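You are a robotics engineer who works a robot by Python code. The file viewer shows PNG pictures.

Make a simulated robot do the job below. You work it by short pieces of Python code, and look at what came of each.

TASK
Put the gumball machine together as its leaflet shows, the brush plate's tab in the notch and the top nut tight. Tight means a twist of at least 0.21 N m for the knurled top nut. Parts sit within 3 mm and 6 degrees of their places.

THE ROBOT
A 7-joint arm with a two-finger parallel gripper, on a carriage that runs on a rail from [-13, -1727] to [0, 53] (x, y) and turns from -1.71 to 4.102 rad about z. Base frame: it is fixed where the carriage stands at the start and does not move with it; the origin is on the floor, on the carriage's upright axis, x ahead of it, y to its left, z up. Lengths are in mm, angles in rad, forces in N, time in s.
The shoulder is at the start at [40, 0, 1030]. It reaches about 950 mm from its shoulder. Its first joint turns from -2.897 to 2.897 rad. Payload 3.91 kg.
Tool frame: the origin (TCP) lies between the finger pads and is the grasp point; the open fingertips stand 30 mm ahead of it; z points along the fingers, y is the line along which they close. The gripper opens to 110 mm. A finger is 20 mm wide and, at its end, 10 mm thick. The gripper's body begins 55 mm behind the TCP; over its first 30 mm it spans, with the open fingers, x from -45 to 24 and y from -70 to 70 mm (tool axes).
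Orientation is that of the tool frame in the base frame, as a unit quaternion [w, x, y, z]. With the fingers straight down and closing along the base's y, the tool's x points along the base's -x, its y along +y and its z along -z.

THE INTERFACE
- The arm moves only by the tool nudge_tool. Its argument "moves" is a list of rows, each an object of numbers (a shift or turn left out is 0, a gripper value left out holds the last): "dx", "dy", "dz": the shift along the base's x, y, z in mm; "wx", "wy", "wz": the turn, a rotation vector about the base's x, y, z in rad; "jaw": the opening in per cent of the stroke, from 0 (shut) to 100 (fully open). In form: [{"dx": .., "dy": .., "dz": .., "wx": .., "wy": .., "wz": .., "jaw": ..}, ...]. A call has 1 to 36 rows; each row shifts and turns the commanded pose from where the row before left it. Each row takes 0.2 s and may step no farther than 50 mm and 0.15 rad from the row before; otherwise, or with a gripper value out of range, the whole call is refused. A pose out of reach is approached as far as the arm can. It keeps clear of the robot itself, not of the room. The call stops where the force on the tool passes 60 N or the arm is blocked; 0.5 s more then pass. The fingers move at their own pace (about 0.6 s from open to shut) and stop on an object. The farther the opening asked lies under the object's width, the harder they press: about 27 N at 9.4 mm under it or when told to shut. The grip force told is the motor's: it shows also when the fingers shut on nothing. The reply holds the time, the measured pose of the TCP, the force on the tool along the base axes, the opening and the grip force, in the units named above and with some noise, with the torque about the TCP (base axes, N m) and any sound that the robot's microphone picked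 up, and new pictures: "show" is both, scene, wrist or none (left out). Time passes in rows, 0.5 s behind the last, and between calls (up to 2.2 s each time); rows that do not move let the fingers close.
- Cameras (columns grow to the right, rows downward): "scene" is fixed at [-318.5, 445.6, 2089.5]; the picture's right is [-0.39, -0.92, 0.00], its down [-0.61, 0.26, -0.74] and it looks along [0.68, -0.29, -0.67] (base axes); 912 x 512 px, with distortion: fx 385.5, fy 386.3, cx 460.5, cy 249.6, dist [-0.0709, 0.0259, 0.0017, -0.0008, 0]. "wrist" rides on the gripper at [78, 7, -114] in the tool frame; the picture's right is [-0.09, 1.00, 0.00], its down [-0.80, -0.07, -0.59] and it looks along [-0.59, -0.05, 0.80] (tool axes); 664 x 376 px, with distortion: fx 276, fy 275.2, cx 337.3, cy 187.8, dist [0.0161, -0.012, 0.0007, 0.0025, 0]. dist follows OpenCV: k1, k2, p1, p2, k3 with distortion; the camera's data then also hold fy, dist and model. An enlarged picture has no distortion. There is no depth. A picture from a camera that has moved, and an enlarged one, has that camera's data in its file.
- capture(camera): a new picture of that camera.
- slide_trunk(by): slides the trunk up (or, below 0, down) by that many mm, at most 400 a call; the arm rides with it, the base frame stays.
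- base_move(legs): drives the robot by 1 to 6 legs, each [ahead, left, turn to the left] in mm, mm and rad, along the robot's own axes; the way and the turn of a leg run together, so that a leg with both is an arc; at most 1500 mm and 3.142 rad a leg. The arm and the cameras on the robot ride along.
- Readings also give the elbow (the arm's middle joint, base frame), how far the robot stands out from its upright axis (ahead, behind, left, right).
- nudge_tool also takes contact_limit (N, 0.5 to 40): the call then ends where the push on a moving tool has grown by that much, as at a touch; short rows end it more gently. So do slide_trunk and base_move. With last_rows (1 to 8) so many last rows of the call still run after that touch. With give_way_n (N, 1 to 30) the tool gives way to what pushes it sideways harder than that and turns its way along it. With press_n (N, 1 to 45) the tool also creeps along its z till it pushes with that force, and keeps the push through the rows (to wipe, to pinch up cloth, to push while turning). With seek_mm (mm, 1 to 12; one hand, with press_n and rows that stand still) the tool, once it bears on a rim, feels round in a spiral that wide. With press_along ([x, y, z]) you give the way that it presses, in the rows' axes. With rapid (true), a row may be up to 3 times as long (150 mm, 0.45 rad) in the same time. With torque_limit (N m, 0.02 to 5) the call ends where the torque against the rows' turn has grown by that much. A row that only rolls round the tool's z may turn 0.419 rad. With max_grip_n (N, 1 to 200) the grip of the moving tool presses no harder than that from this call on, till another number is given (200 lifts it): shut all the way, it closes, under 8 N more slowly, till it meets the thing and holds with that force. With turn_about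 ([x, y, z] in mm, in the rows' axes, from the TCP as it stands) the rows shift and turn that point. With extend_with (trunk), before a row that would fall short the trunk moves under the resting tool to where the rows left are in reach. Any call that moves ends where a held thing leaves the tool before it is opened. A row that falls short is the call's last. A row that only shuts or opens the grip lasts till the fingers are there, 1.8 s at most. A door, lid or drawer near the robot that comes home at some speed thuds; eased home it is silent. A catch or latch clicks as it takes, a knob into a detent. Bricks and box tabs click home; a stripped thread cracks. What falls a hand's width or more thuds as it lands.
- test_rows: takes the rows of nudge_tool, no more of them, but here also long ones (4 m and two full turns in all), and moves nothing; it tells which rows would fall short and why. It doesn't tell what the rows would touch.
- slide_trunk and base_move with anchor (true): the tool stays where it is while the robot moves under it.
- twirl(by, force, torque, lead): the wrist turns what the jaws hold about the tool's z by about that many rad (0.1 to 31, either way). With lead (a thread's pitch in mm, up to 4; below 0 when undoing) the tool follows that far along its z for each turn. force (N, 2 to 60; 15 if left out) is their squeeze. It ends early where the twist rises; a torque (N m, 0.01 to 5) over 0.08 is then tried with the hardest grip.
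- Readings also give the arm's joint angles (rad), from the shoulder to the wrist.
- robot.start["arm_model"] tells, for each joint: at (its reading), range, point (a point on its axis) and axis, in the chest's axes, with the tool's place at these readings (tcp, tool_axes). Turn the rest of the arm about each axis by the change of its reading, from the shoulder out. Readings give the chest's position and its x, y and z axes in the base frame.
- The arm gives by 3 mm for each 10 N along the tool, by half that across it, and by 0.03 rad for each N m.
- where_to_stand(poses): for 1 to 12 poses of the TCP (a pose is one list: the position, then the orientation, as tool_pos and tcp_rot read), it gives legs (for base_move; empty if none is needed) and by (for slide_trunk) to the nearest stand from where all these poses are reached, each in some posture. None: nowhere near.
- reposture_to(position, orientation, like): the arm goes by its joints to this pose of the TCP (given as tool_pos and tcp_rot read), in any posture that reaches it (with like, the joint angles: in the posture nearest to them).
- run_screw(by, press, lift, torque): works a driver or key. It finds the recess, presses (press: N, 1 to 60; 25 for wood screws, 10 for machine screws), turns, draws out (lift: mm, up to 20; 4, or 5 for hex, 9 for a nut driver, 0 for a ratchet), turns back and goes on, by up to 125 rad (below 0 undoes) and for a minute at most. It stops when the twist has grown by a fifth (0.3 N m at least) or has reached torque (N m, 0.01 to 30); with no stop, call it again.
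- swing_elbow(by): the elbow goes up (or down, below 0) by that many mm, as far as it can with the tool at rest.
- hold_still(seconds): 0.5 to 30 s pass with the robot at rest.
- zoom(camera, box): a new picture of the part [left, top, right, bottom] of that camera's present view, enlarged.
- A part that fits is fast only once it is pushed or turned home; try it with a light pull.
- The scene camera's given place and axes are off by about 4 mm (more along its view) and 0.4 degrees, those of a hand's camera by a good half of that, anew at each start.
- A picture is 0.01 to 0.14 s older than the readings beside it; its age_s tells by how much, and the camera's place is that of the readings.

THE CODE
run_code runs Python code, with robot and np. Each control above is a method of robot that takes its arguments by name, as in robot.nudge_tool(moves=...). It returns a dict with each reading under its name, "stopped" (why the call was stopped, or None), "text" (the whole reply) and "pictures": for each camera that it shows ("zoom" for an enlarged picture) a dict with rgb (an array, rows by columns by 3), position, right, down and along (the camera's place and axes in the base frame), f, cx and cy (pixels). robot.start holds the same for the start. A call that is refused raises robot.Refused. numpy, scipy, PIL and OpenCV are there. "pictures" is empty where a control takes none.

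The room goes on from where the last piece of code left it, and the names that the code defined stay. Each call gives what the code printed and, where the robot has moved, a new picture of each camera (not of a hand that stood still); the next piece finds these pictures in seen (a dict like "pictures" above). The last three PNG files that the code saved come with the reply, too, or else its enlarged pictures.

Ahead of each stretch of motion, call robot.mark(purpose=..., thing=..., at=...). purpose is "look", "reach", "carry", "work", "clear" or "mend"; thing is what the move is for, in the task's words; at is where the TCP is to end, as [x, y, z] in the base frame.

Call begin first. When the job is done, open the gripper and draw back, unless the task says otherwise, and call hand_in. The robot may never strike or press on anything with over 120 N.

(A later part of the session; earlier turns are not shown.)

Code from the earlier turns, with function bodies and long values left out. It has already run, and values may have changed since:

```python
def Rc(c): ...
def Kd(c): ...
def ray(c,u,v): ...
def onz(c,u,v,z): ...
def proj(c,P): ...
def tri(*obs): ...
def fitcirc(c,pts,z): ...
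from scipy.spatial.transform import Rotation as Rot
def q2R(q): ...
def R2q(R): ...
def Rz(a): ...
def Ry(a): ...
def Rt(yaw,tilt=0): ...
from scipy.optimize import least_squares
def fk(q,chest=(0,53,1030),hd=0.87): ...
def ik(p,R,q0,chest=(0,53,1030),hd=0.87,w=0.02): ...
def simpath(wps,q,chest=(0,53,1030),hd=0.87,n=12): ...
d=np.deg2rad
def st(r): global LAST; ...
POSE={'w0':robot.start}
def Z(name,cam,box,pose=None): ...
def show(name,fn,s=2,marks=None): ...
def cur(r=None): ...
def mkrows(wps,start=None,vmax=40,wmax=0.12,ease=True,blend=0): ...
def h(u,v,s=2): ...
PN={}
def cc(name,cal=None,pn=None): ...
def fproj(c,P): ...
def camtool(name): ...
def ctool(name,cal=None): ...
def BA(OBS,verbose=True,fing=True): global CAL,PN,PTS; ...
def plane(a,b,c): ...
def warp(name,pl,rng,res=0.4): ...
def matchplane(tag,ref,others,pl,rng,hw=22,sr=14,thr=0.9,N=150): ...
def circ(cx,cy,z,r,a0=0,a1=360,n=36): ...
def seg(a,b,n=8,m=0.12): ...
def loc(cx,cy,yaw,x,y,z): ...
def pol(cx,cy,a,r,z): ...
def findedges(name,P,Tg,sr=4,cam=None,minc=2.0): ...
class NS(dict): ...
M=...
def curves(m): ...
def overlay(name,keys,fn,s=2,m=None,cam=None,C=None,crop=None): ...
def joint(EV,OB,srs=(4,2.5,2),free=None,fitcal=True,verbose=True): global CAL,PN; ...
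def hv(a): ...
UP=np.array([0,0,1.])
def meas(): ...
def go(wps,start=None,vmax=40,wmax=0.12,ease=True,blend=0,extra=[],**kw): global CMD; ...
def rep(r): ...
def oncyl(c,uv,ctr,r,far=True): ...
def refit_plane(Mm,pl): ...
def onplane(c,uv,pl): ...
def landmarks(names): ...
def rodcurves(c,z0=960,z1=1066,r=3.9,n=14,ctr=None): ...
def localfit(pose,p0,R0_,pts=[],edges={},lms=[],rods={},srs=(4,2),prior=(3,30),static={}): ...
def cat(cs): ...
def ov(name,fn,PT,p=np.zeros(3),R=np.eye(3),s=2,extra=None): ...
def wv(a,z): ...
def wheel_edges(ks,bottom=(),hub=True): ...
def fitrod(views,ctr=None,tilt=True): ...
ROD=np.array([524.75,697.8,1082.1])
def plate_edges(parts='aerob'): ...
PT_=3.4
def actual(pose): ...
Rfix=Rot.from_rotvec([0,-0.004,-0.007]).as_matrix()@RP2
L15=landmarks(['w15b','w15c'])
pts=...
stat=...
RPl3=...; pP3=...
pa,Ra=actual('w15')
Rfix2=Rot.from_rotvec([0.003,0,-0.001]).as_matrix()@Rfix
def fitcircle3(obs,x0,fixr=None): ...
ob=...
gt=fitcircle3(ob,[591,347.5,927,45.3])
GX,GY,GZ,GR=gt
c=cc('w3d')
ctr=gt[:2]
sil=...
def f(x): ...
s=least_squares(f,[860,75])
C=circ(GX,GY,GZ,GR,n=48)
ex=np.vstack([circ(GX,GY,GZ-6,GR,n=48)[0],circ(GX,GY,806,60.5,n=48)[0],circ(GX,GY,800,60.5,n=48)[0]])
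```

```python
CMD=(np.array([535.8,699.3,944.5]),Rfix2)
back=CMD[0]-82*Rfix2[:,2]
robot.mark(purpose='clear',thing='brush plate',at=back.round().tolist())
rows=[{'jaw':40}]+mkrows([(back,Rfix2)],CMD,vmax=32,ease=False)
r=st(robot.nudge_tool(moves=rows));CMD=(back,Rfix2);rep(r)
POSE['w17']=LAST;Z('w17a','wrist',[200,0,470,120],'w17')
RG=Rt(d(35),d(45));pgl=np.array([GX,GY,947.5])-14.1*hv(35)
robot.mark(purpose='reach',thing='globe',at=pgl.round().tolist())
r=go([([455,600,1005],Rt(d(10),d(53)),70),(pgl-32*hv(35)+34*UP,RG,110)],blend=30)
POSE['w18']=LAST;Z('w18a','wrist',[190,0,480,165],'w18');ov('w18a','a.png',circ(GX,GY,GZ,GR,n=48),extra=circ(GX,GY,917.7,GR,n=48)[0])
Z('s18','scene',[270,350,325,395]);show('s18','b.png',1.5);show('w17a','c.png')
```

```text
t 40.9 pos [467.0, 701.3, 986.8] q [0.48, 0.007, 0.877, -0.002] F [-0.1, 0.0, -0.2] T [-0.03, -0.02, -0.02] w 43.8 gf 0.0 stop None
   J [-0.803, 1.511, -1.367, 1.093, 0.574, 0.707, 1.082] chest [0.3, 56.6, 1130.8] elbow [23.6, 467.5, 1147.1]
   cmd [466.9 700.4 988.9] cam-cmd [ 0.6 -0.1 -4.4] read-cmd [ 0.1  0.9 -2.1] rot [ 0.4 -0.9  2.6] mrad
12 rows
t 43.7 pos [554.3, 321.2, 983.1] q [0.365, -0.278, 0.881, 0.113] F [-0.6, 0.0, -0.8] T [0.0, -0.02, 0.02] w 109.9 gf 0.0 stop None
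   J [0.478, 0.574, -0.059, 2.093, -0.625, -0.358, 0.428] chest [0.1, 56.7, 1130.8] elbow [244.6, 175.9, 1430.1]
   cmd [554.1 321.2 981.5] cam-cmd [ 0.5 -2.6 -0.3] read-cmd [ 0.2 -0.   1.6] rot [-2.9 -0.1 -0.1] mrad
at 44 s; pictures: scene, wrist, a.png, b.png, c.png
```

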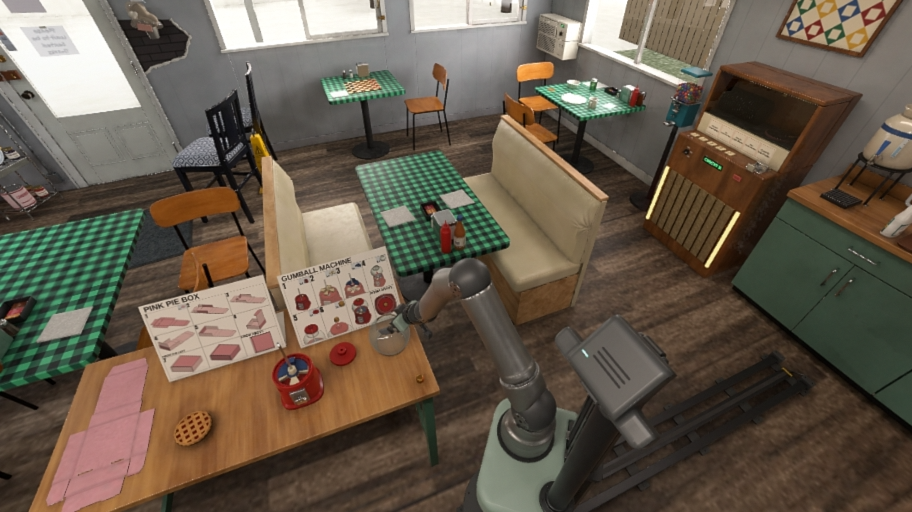

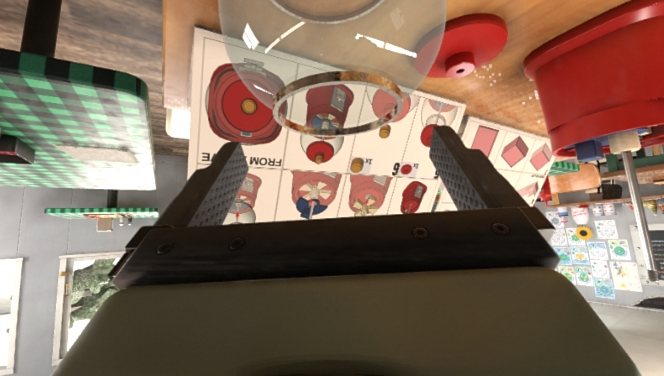

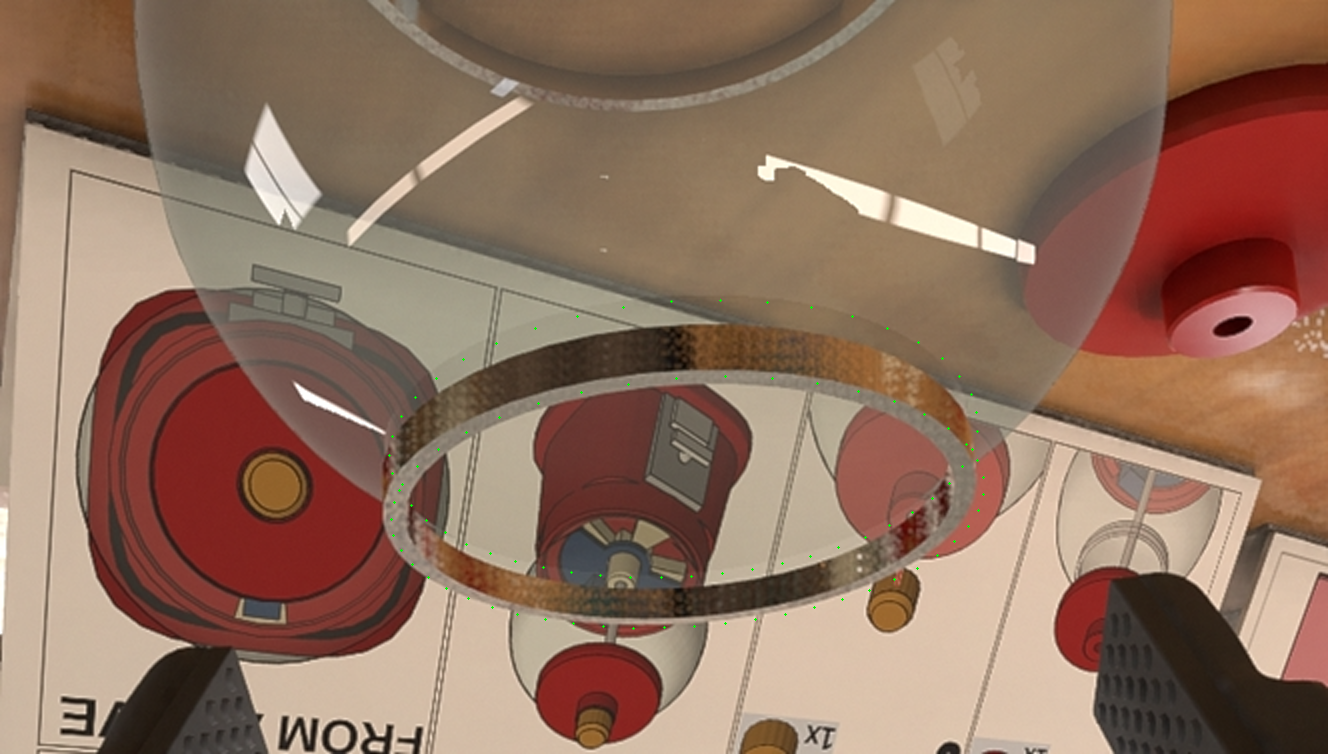

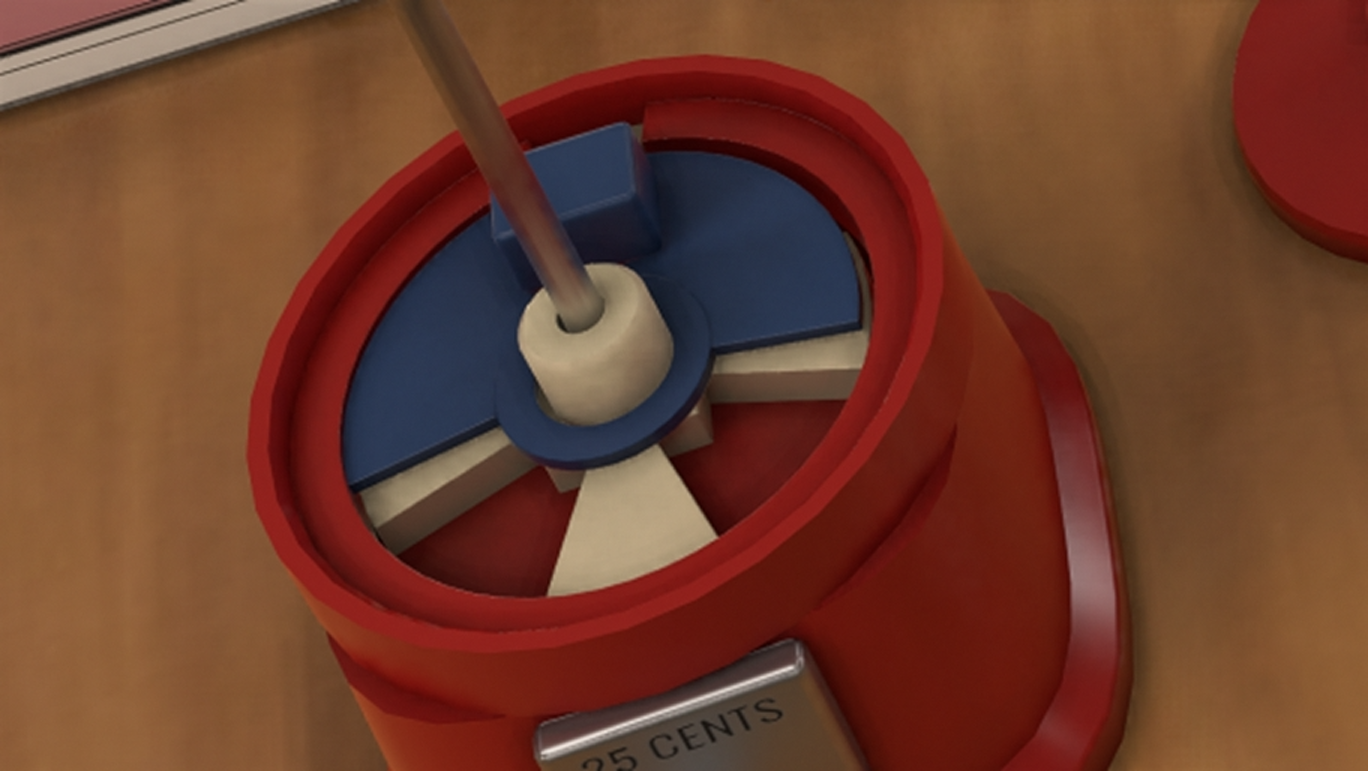

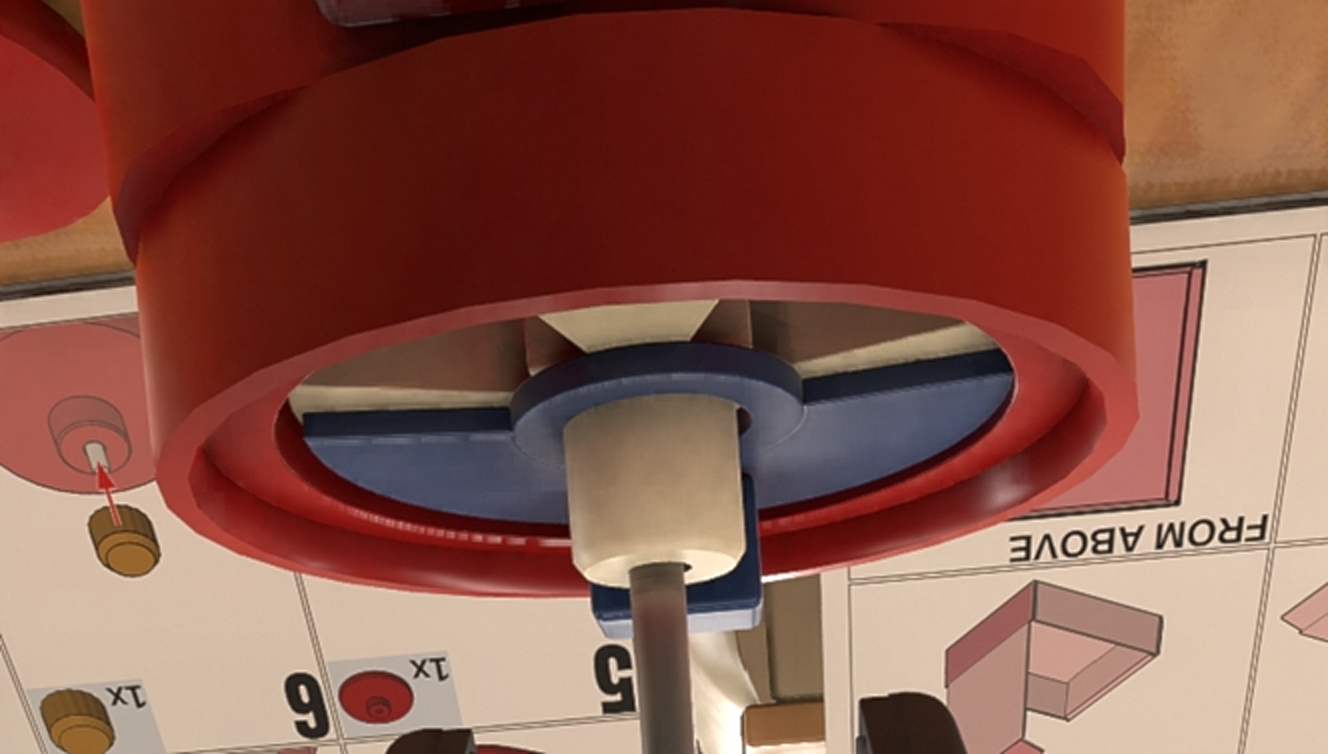

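```python
pts=[('s18',pol(0,0,-100,49.9,PT_),h(859,321,1.5),.7),('w17a',pol(0,0,-100,49.9,PT_),h(306,436),1),('w17a',pol(0,0,-100,49.9,0),h(304,412),1)]
L17=landmarks(['w17a'])
pP4,RPl4=localfit('w17',np.r_[ROD[:2],912.5],Rz(d(-.6)),pts,{'w17a':plate_edges('aeo'),'s18':plate_edges('aeo')},L17,{'w17a':(940,960)},prior=(3,15),static={'w17a':stat})
print('plate - rod',pP4[:2]-ROD[:2])
ov('s18','b.png',plate_edges('aeot'),pP4,RPl4,1.5)
Z('w18b','wrist',[180,100,450,222],'w18');Z('w18c','wrist',[255,55,420,148],'w18');Z('w18d','wrist',[400,0,560,90],'w18');Z('w18e','wrist',[440,95,560,210],'w18')
L18=landmarks(['w18b','w18a','w18e'])
gl_top=cat([circ(0,0,128,45.2,n=48),circ(0,0,122,45.2,150,280,n=18)])
pG,RGl=localfit('w18',np.array([GX,GY,800.]),np.eye(3),[('w18a',[0,0,128],h(679,497),10)],{'w18a':gl_top,'zg':circ(0,0,128,45.2,-80,100,24),'w1c':circ(0,0,128,45.2,-70,70,24)},L18,prior=(1,1),srs=(4,2))
ov('w18c','a.png',gl_top,pG,RGl)
pa,Ra=actual('w18');print(pa,pa-CMD[0],Rot.from_matrix(Ra@RG.T).as_rotvec()*1000)
```

```text
w17a 9
w17a 4
PN [-0.9 -0.3  2.7  0.   1.9  1.9] body [525.26, 699.71, 912.82] sd [0.09, 0.05, 0.08] rotvec deg [0.02, 0.25, -0.69] med res [1.34, 0.18, 0.42, 0.42, 0.48, 0.41]
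plate - rod [0.5 1.9]
w18b 0
w18a 0
w18e 21
w18b 23
w18a 7
w18e 6
PN [ 0.1  1.3  0.9 -1.9  0.4  1. ] body [592.43, 347.84, 799.65] sd [0.21, 0.12, 0.15] rotvec deg [-0.02, 0.0, 0.0] med res [0.72, 0.15, 0.16, 0.53, 0.15]
[554.7 320.  982. ] [ 0.6 -1.3  0.5] [-4.7  0.3  1. ]
at 44 s; pictures: b.png, a.png
```

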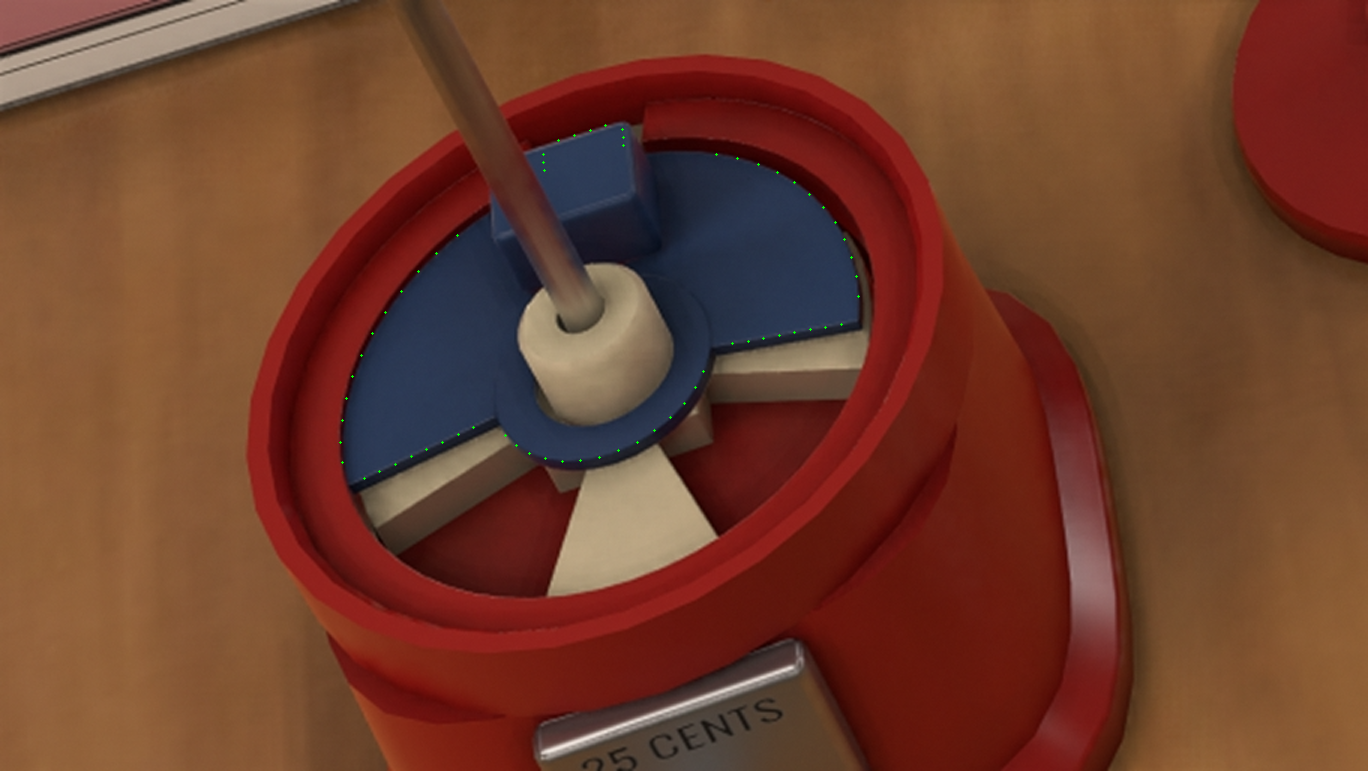

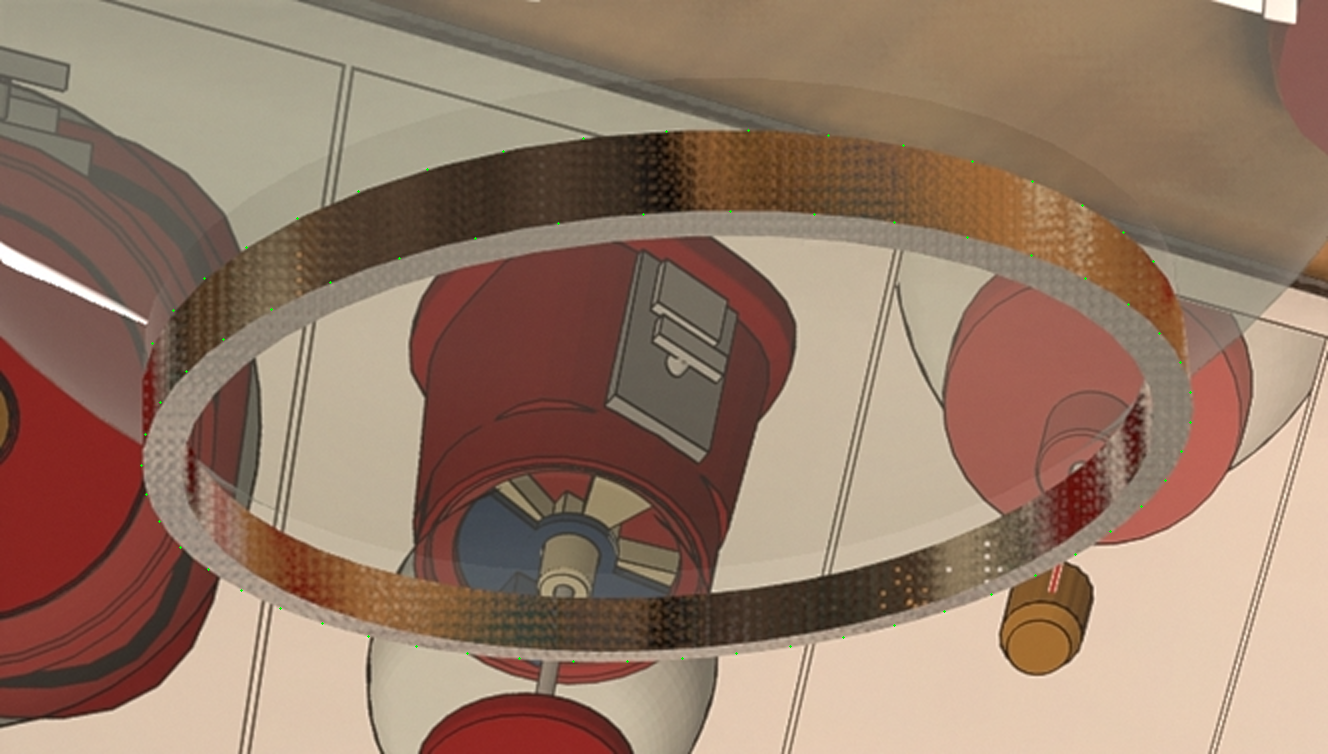

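```python
CMD=(CMD[0]+[0.4,-0.8,0.4],Rot.from_rotvec([-0.003,0,0]).as_matrix()@RG)
pgl=np.array([592.4,347.8,947.4])-14.1*hv(35)
robot.mark(purpose='reach',thing='globe',at=pgl.round().tolist())
r=go([(pgl,RG)],vmax=16)
POSE['w19']=LAST;Z('w19a','wrist',[215,85,465,200],'w19');Z('w19b','wrist',[180,40,470,205],'w19');Z('w19e','wrist',[440,95,560,210],'w19')
L19=landmarks(['w19b','w19e'])
pG2,RGl2=localfit('w19',pG,np.eye(3),[('w19a',[0,0,128],fproj(cc('w19a'),pG+[0,0,128])[0],30)],{'w19a':circ(0,0,128,45.2,140,290,24)},L19,prior=(.2,1),srs=(5,2))
pa,Ra=actual('w19');print(pa,pa-CMD[0],Rot.from_matrix(Ra@RG.T).as_rotvec()*1000)
print('corners',[pa+Ra@[10,s*55,30] for s in(-1,1)])
ov('w19a','a.png',gl_top,pG2,RGl2,extra=circ(*pG2[:2],917.5,45.2,n=48)[0])
```

```text
5 rows
t 45.1 pos [581.2, 340.1, 946.2] q [0.364, -0.279, 0.881, 0.114] F [0.4, 0.0, -0.4] T [0.03, -0.01, 0.02] w 109.9 gf 0.1 stop None
   J [0.447, 0.7, -0.073, 1.981, -0.578, -0.368, 0.41] chest [0.1, 56.5, 1130.8] elbow [275.5, 200.0, 1397.7]
   cmd [580.8 339.7 947.4] cam-cmd [ 1.2 -1.4 -0.1] read-cmd [ 0.4  0.4 -1.2] rot [-3.5  3.1 -2.3] mrad
w19b 0
w19e 7
w19b 11
w19e 3
PN [-1.3  1.5 -0.3 -0.8 -0.8  1.3] body [592.41, 347.99, 799.71] sd [0.19, 0.21, 0.18] rotvec deg [-0.01, 0.01, 0.0] med res [0.19, 0.19, 0.15]
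[580.6 339.9 947.1] [-0.2  0.2 -0.3] [-4.2  2.3 -1. ]
corners [array([623.7, 302.8, 918.9]), array([560.7, 393. , 918.6])]
at 45 s; pictures: scene, wrist, a.png
```

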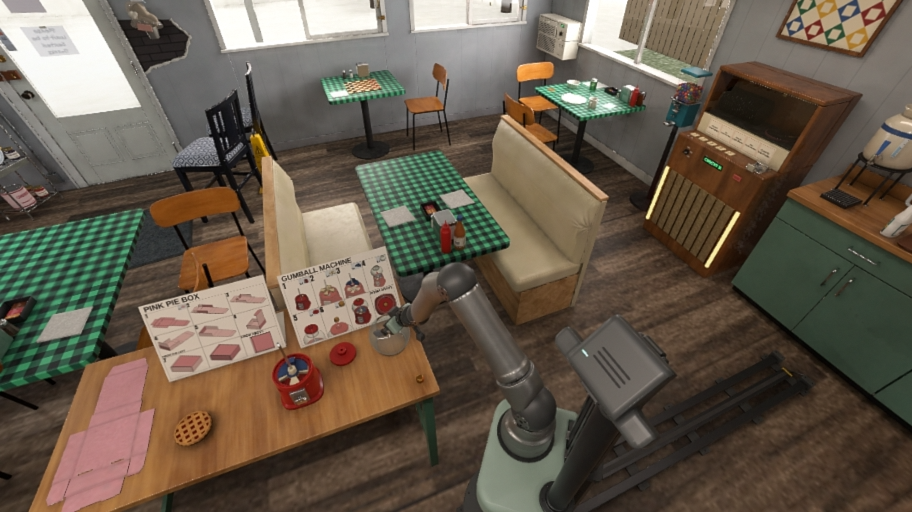

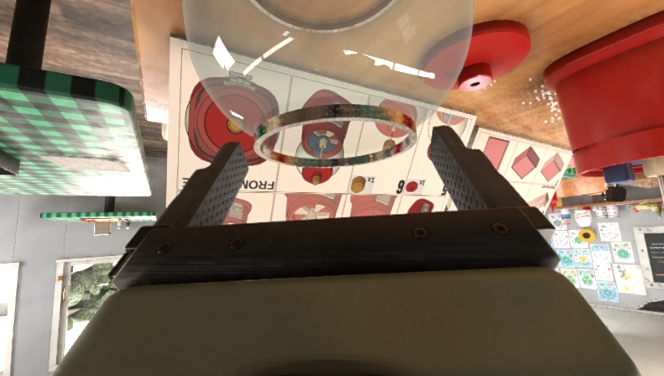

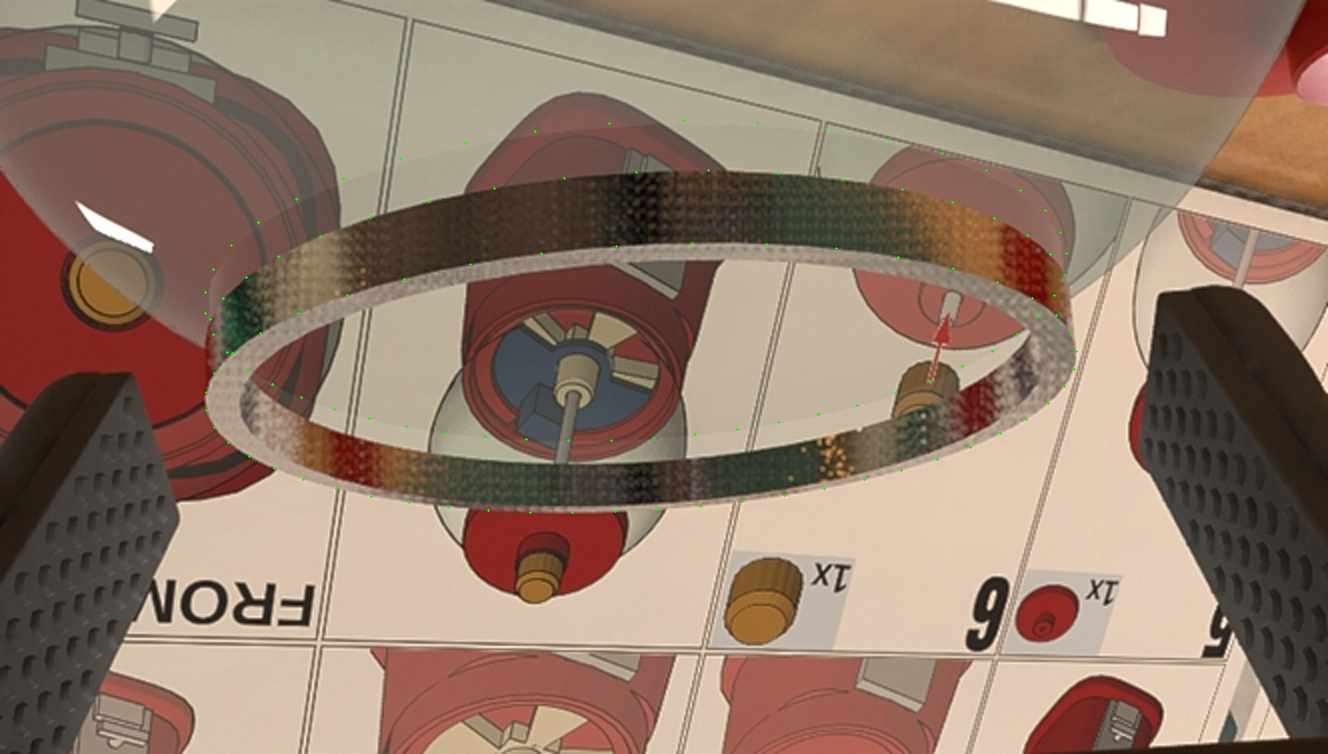

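```python
CMD=(pa,RG);gl_t=Ra.T@(pG2-pa);print('globe bottom centre in tool',gl_t)
r=st(robot.nudge_tool(moves=[{'jaw':0},{}]))
Z('w20a','wrist',[215,85,465,200],'w20');show('w20a','a.png')
if 86<r['grip_width']<93:
    robot.mark(purpose='carry',thing='globe',at=[515,687,1066])
    r=go([(CMD[0]+40*UP,RG)],vmax=14)
    Z('w21a','wrist',[215,85,465,200],'w21');show('w21a','b.png')
```

```text
globe bottom centre in tool [ 93.6   0.2 114.7]
t 45.8 pos [579.0, 340.8, 945.8] q [0.367, -0.278, 0.88, 0.117] F [-0.3, 0.8, 0.9] T [-0.04, -0.02, 0.0] w 87.9 gf 26.7 stop None
   J [0.445, 0.7, -0.077, 1.986, -0.572, -0.384, 0.408] chest [0.1, 56.5, 1130.8] elbow [275.5, 201.2, 1396.8]
5 rows
t 47.3 pos [580.0, 339.3, 988.2] q [0.365, -0.277, 0.881, 0.115] F [0.2, 0.1, -2.3] T [-0.01, 0.02, 0.01] w 87.9 gf 26.4 stop None
   J [0.508, 0.604, -0.002, 1.993, -0.653, -0.286, 0.463] chest [0.1, 56.5, 1130.8] elbow [259.7, 176.7, 1419.4]
   cmd [580.6 339.9 987.1] cam-cmd [-0.5 -1.2  1.3] read-cmd [-0.6 -0.6  1.1] rot [ 1.8 -0.3 -2.4] mrad
at 47 s; pictures: scene, wrist, a.png, b.png
```

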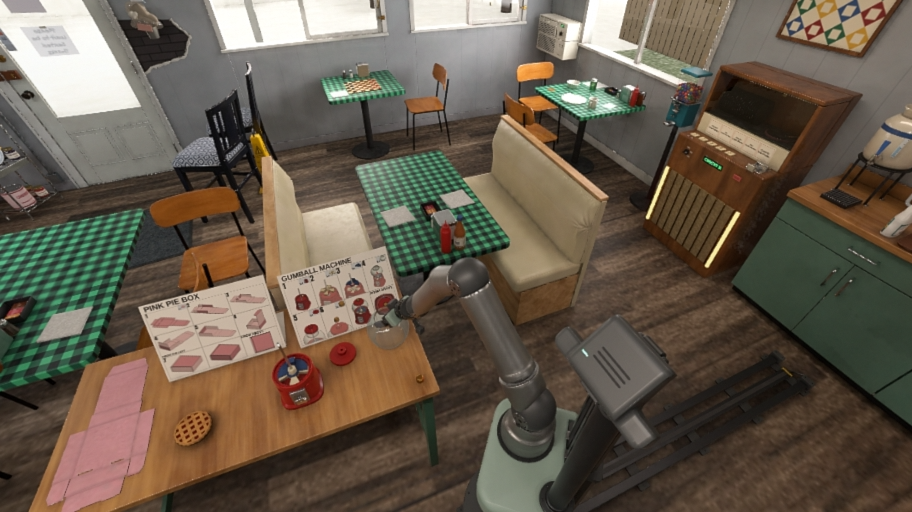

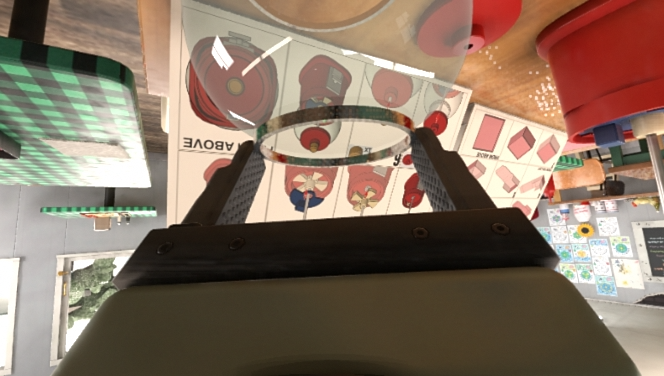

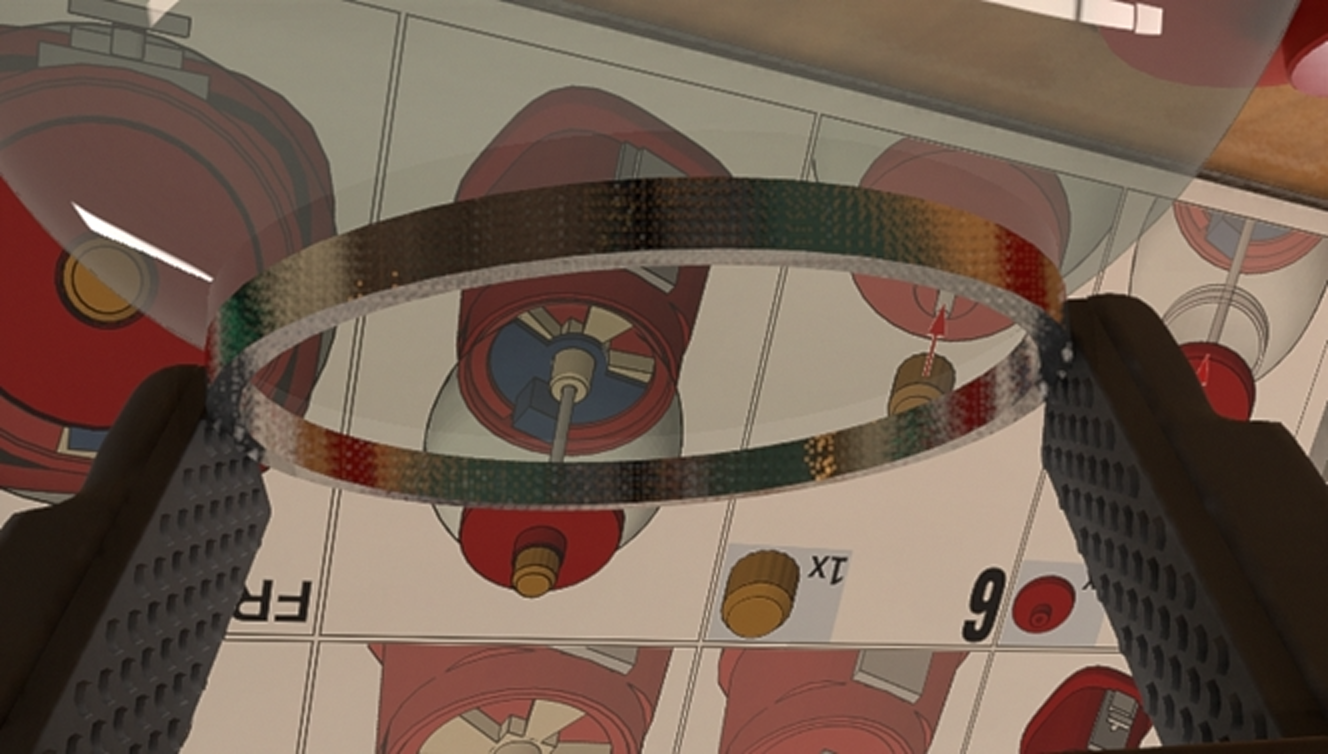

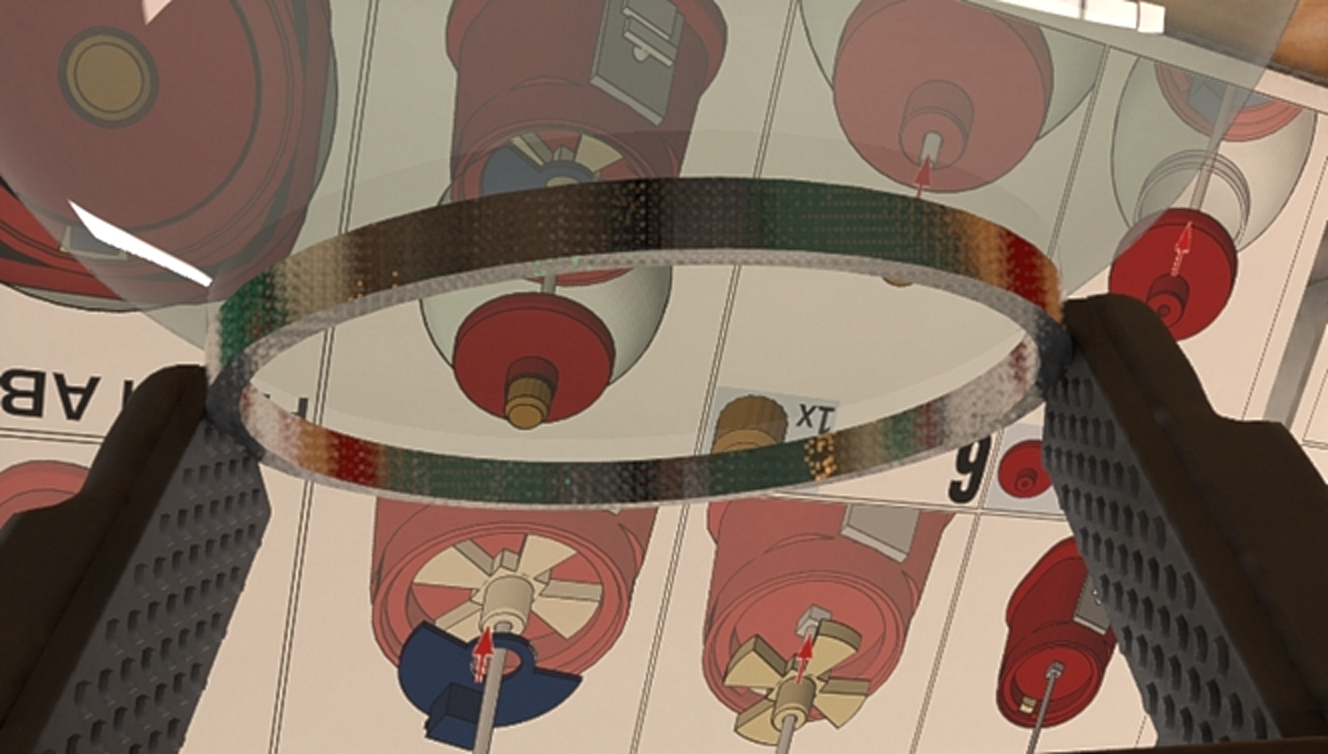

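```python
RG2=Rt(d(48),d(45))
gb=lambda z:np.r_[ROD[:2],z]-RG2@gl_t
path=[([568,400,1150],Rt(d(38),d(45))),([540,560,1250],Rt(d(44),d(45))),(gb(1101),RG2),(gb(933),RG2)]
rows=mkrows(path,CMD,vmax=28,blend=25);print(len(rows),robot.test_rows(moves=rows)['text'])
r=go(path,vmax=28,blend=25)
POSE['w22']=LAST;Z('w22a','wrist',[215,85,465,200],'w22');Z('w22b','wrist',[170,0,500,190],'w22');show('w22b','a.png')
Z('s22','scene',[255,320,340,400]);show('s22','b.png',1.5)
```

```text
25 every row is in reach
25 rows
t 52.9 pos [513.1, 687.7, 1079.6] q [0.352, -0.374, 0.844, 0.157] F [-0.3, 0.0, -2.4] T [-0.03, 0.02, 0.03] w 87.9 gf 26.6 stop None
   J [0.281, 0.85, 0.527, 1.302, -1.058, 0.41, 0.822] chest [0.1, 56.5, 1129.6] elbow [267.4, 273.3, 1355.6]
   cmd [ 514.9  686.6 1080.3] cam-cmd [-1.2  0.1  0.9] read-cmd [-1.8  1.1 -0.7] rot [ 4.4 -3.1 -4.4] mrad
at 53 s; pictures: scene, wrist, a.png, b.png
```

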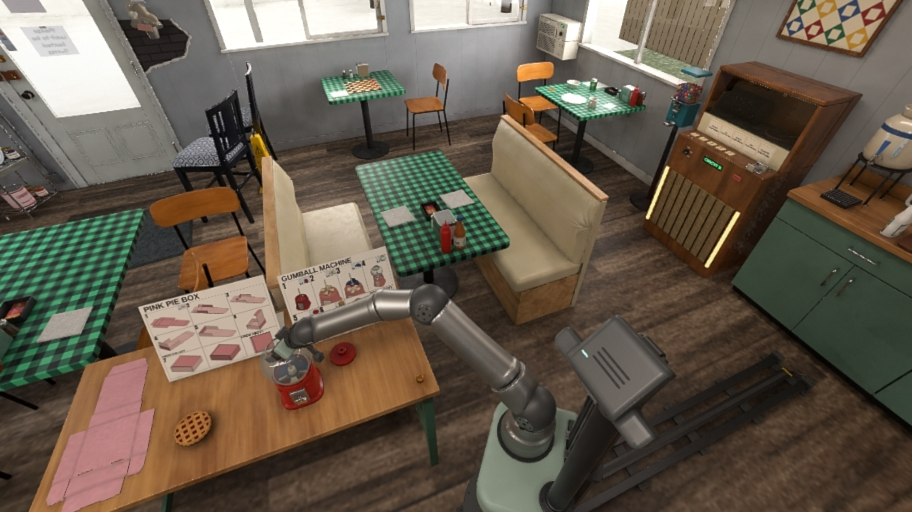

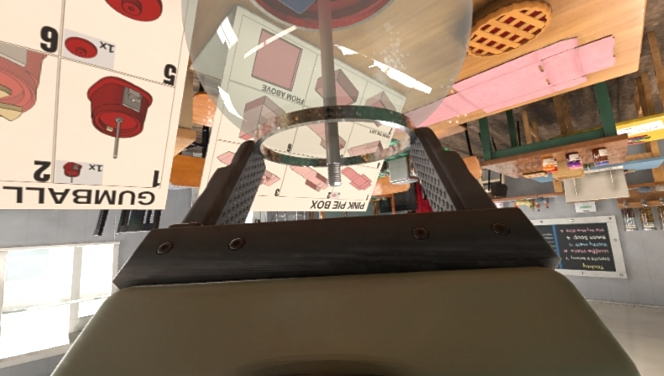

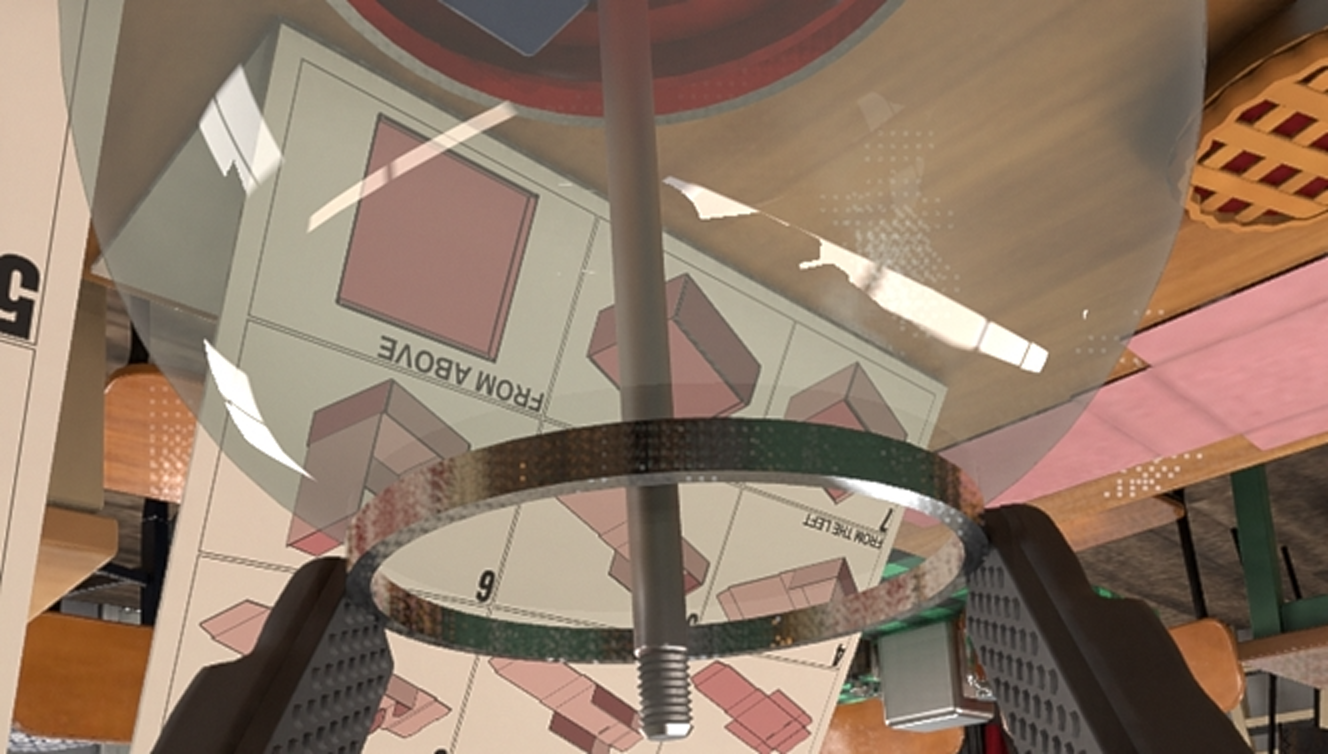

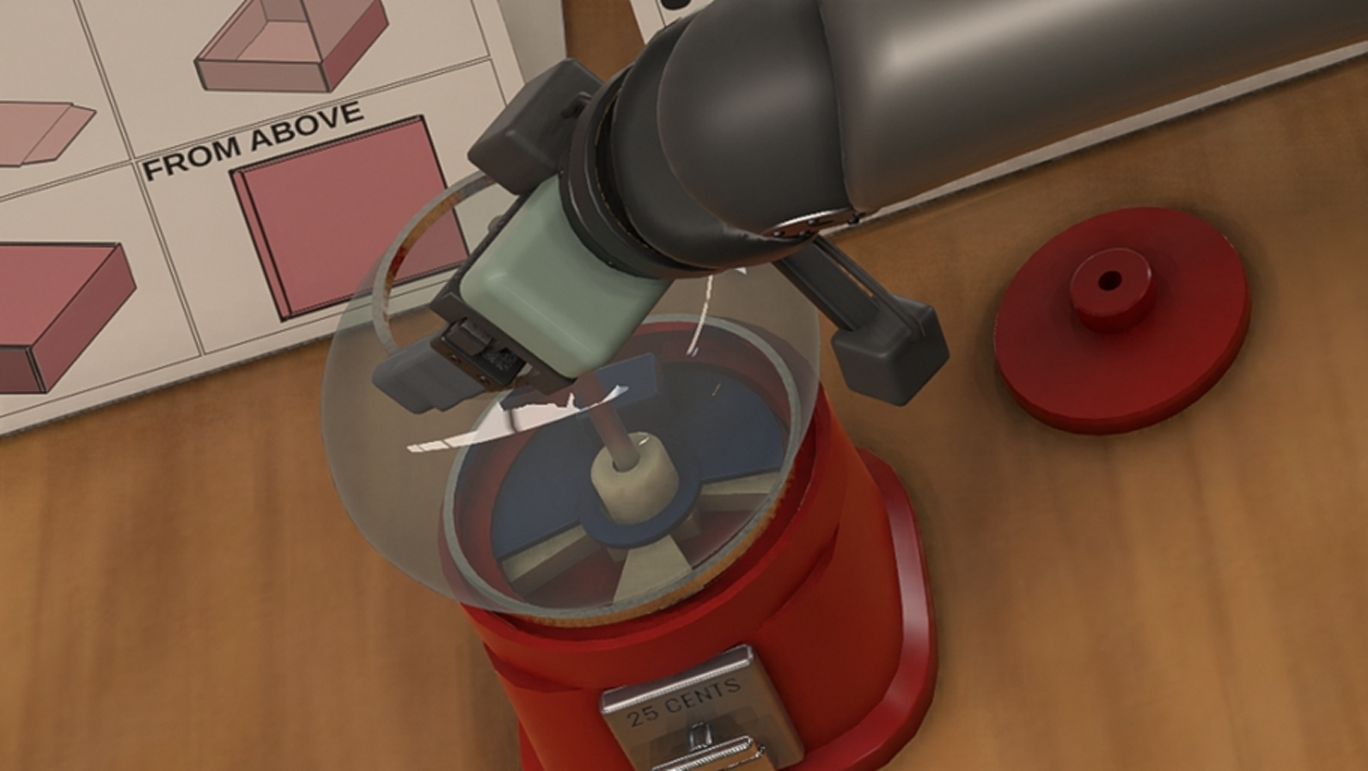

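```python
def fitring(views,p,z,r,sr=1.5):
    x=np.array([z,r],float)
    for it in range(3):
        D=[]
        for n,(a0,a1) in views.items():
            P,Tg=circ(p[0],p[1],p[2]+x[0],x[1],a0,a1,30);D.append((n,a0,a1)+findedges(n,P,Tg,sr))
        f=lambda x:np.concatenate([((fproj(cc(n),circ(p[0],p[1],p[2]+x[0],x[1],a0,a1,30)[0])-uv)*nn).sum(1)[ok] for n,a0,a1,uv,nn,ok in D])
        s=least_squares(f,x,loss='cauchy',f_scale=.7);x=s.x
    print(np.round(x,2).tolist(),np.median(np.abs(s.fun)));return x
ro=fitring({'zg':(-100,130),'w1c':(-140,60),'w18a':(-10,80)},pG,6,60.3);ri=fitring({'zg':(0,360),'w1c':(0,360)},pG,6,57.3)
Z('w22c','wrist',[0,0,200,215],'w22')
L22=landmarks(['w22b','w22c'])
bo=lambda a0,a1,n=24:circ(0,0,ro[0],ro[1],a0,a1,n);bi=lambda a0,a1,n=24:circ(0,0,ri[0],ri[1],a0,a1,n)
pa,Ra=meas();g0=pa+Ra@gl_t
ed={'w22b':cat([gl_top,bo(10,90)]),'s22':cat([circ(0,0,128,45.2,30,110,14),bo(-110,-10),bo(60,170),bi(-160,-10),bi(60,190)])}
c=cc('s22');print('rough',fitcircle3([('s22',h(*p,1.5)) for p in[(441,520),(668,313),(803,420),(590,620),(470,440),(745,530),(760,335),(480,590)]],[525,698,939,60.3],fixr=60.3))
pG3,RG3=localfit('w22',g0,np.eye(3),[('w22b',[0,0,128],h(667,565),8)],ed,L22,{'w22b':(985,1040)},prior=(3,15),srs=(4,2,1.5))
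print(pG3[:2]-ROD[:2],'top',pG3+RG3@[0,0,128])
allc=cat([gl_top,bo(0,360,48),bi(0,360,48)]);ov('s22','a.png',allc,pG3,RG3,1.5,extra=circ(M.bx,M.by,M.bz,M.bro,n=48)[0]);ov('w22b','b.png',allc,pG3,RG3,extra=circ(*ROD,2.8,n=12)[0])
```

```text
[6.04, 60.04] 0.11141147119416349
[6.18, 56.81] 0.16302358925601734
w22b 31
w22c 51
w22b 0
w22c 27
[523.19, 698.13, 939.0, 60.3] [ 2.1  0.1  0.3  1.6 -3.  -4.8  0.2 -0.7 -0. ]
rough [523.2 698.1 939.   60.3]
PN [ 0.8  1.4  2.1 -0.4  8.6  1.1] body [524.03, 698.85, 932.03] sd [0.22, 0.08, 0.27] rotvec deg [0.0, -0.0, 0.02] med res [0.25, 0.23, 0.68, 0.24, 0.47]
[-0.7  1.1] top [ 524.   698.8 1060. ]
at 53 s; pictures: a.png, b.png
```

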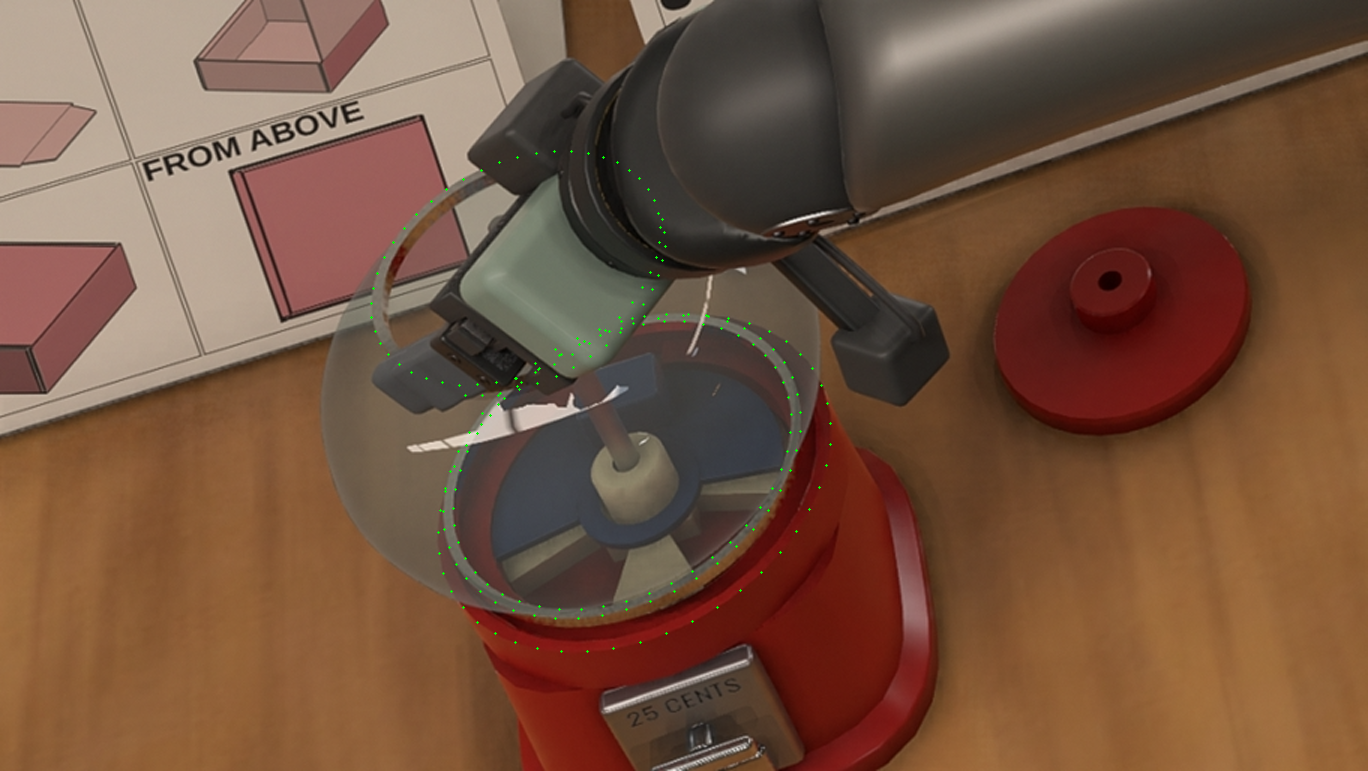

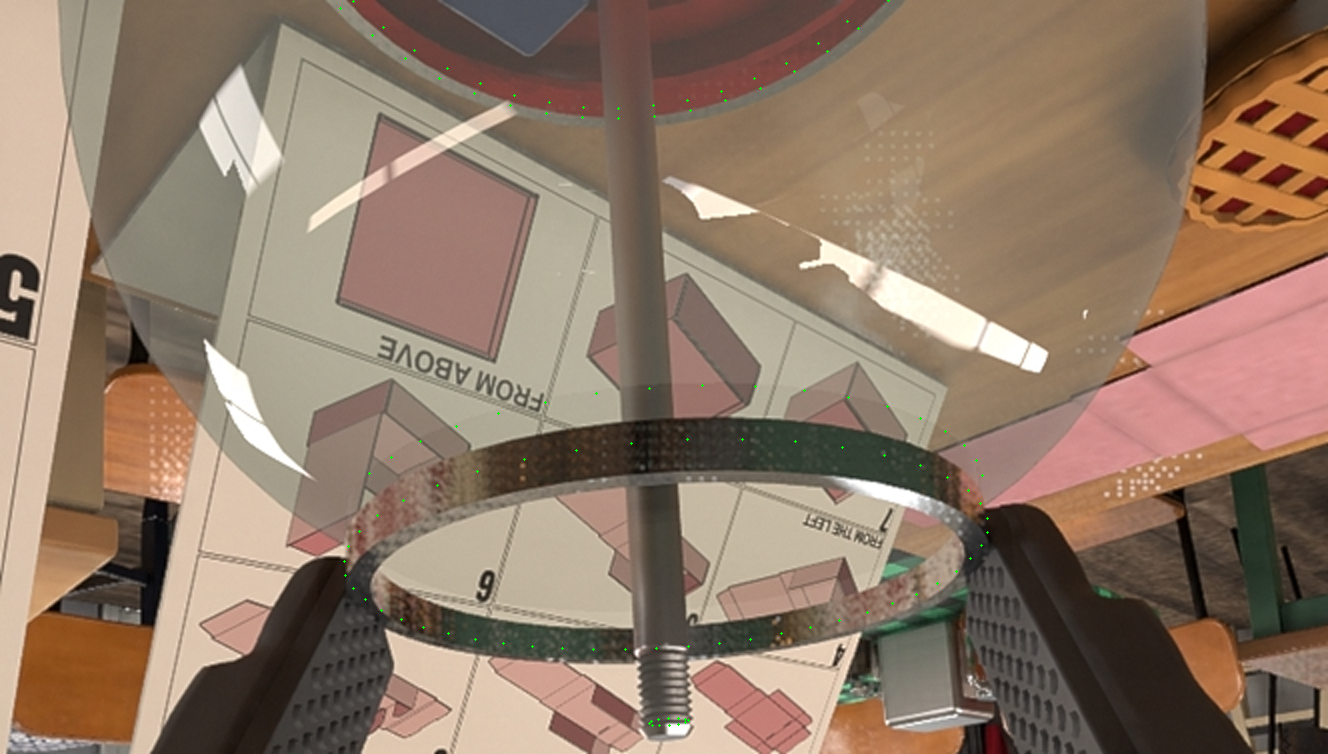

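```python
PN['w22']=np.zeros(6)
Z('w22d','wrist',[290,145,400,207],'w22')
ov('w22d','c.png',circ(*ROD,2.8,n=12))
LL=L22+[('w22b',ROD,h(666,730))]*6
_=localfit('w22',g0,np.eye(3),[],{},LL,{'w22b':(985,1040)},srs=(3,))
x=fitcircle3([('w22b',h(*p)) for p in[(346,590),(700,471),(988,537),(620,662),(480,497),(880,483),(430,643),(860,628)]]+[('s22',h(*p,1.5)) for p in[(372,305),(400,238),(460,183)]],[524,698,1060,45.2],fixr=45.2)
g1=np.array([x[0],x[1],x[2]-128])
pG3,RG3=localfit('w22',g1,np.eye(3),[],ed,LL,{'w22b':(985,1040)},prior=(3,15),srs=(2,1.5))
print(pG3[:2]-ROD[:2],'top',pG3+RG3@[0,0,128])
ov('s22','a.png',allc,pG3,RG3,1.5,extra=circ(M.bx,M.by,M.bz,M.bro,n=48)[0]);ov('w22b','b.png',allc,pG3,RG3,extra=circ(*ROD,2.8,n=12)[0])
```

```text
PN [ 0.2  1.1  0.5 -0.3  4.6  1.7] body [524.08, 698.53, 934.03] sd [3.0, 3.0, 3.0] rotvec deg [0.0, 0.0, 0.0] med res [0.12, 0.23]
[523.33, 698.38, 1061.86, 45.2] [-1.2 -2.4 -0.4 -0.8 -0.3 -1.9 -1.  -1.6 -1.  -3.3 -2.6 -0.2]
PN [-0.1  0.7  0.2 -0.1  3.6  2.3] body [522.96, 698.55, 933.68] sd [0.17, 0.07, 0.23] rotvec deg [0.0, 0.24, 0.03] med res [0.16, 0.26, 0.19, 0.19]
[-1.8  0.8] top [ 523.5  698.5 1061.7]
at 53 s; pictures: c.png, a.png, b.png
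```

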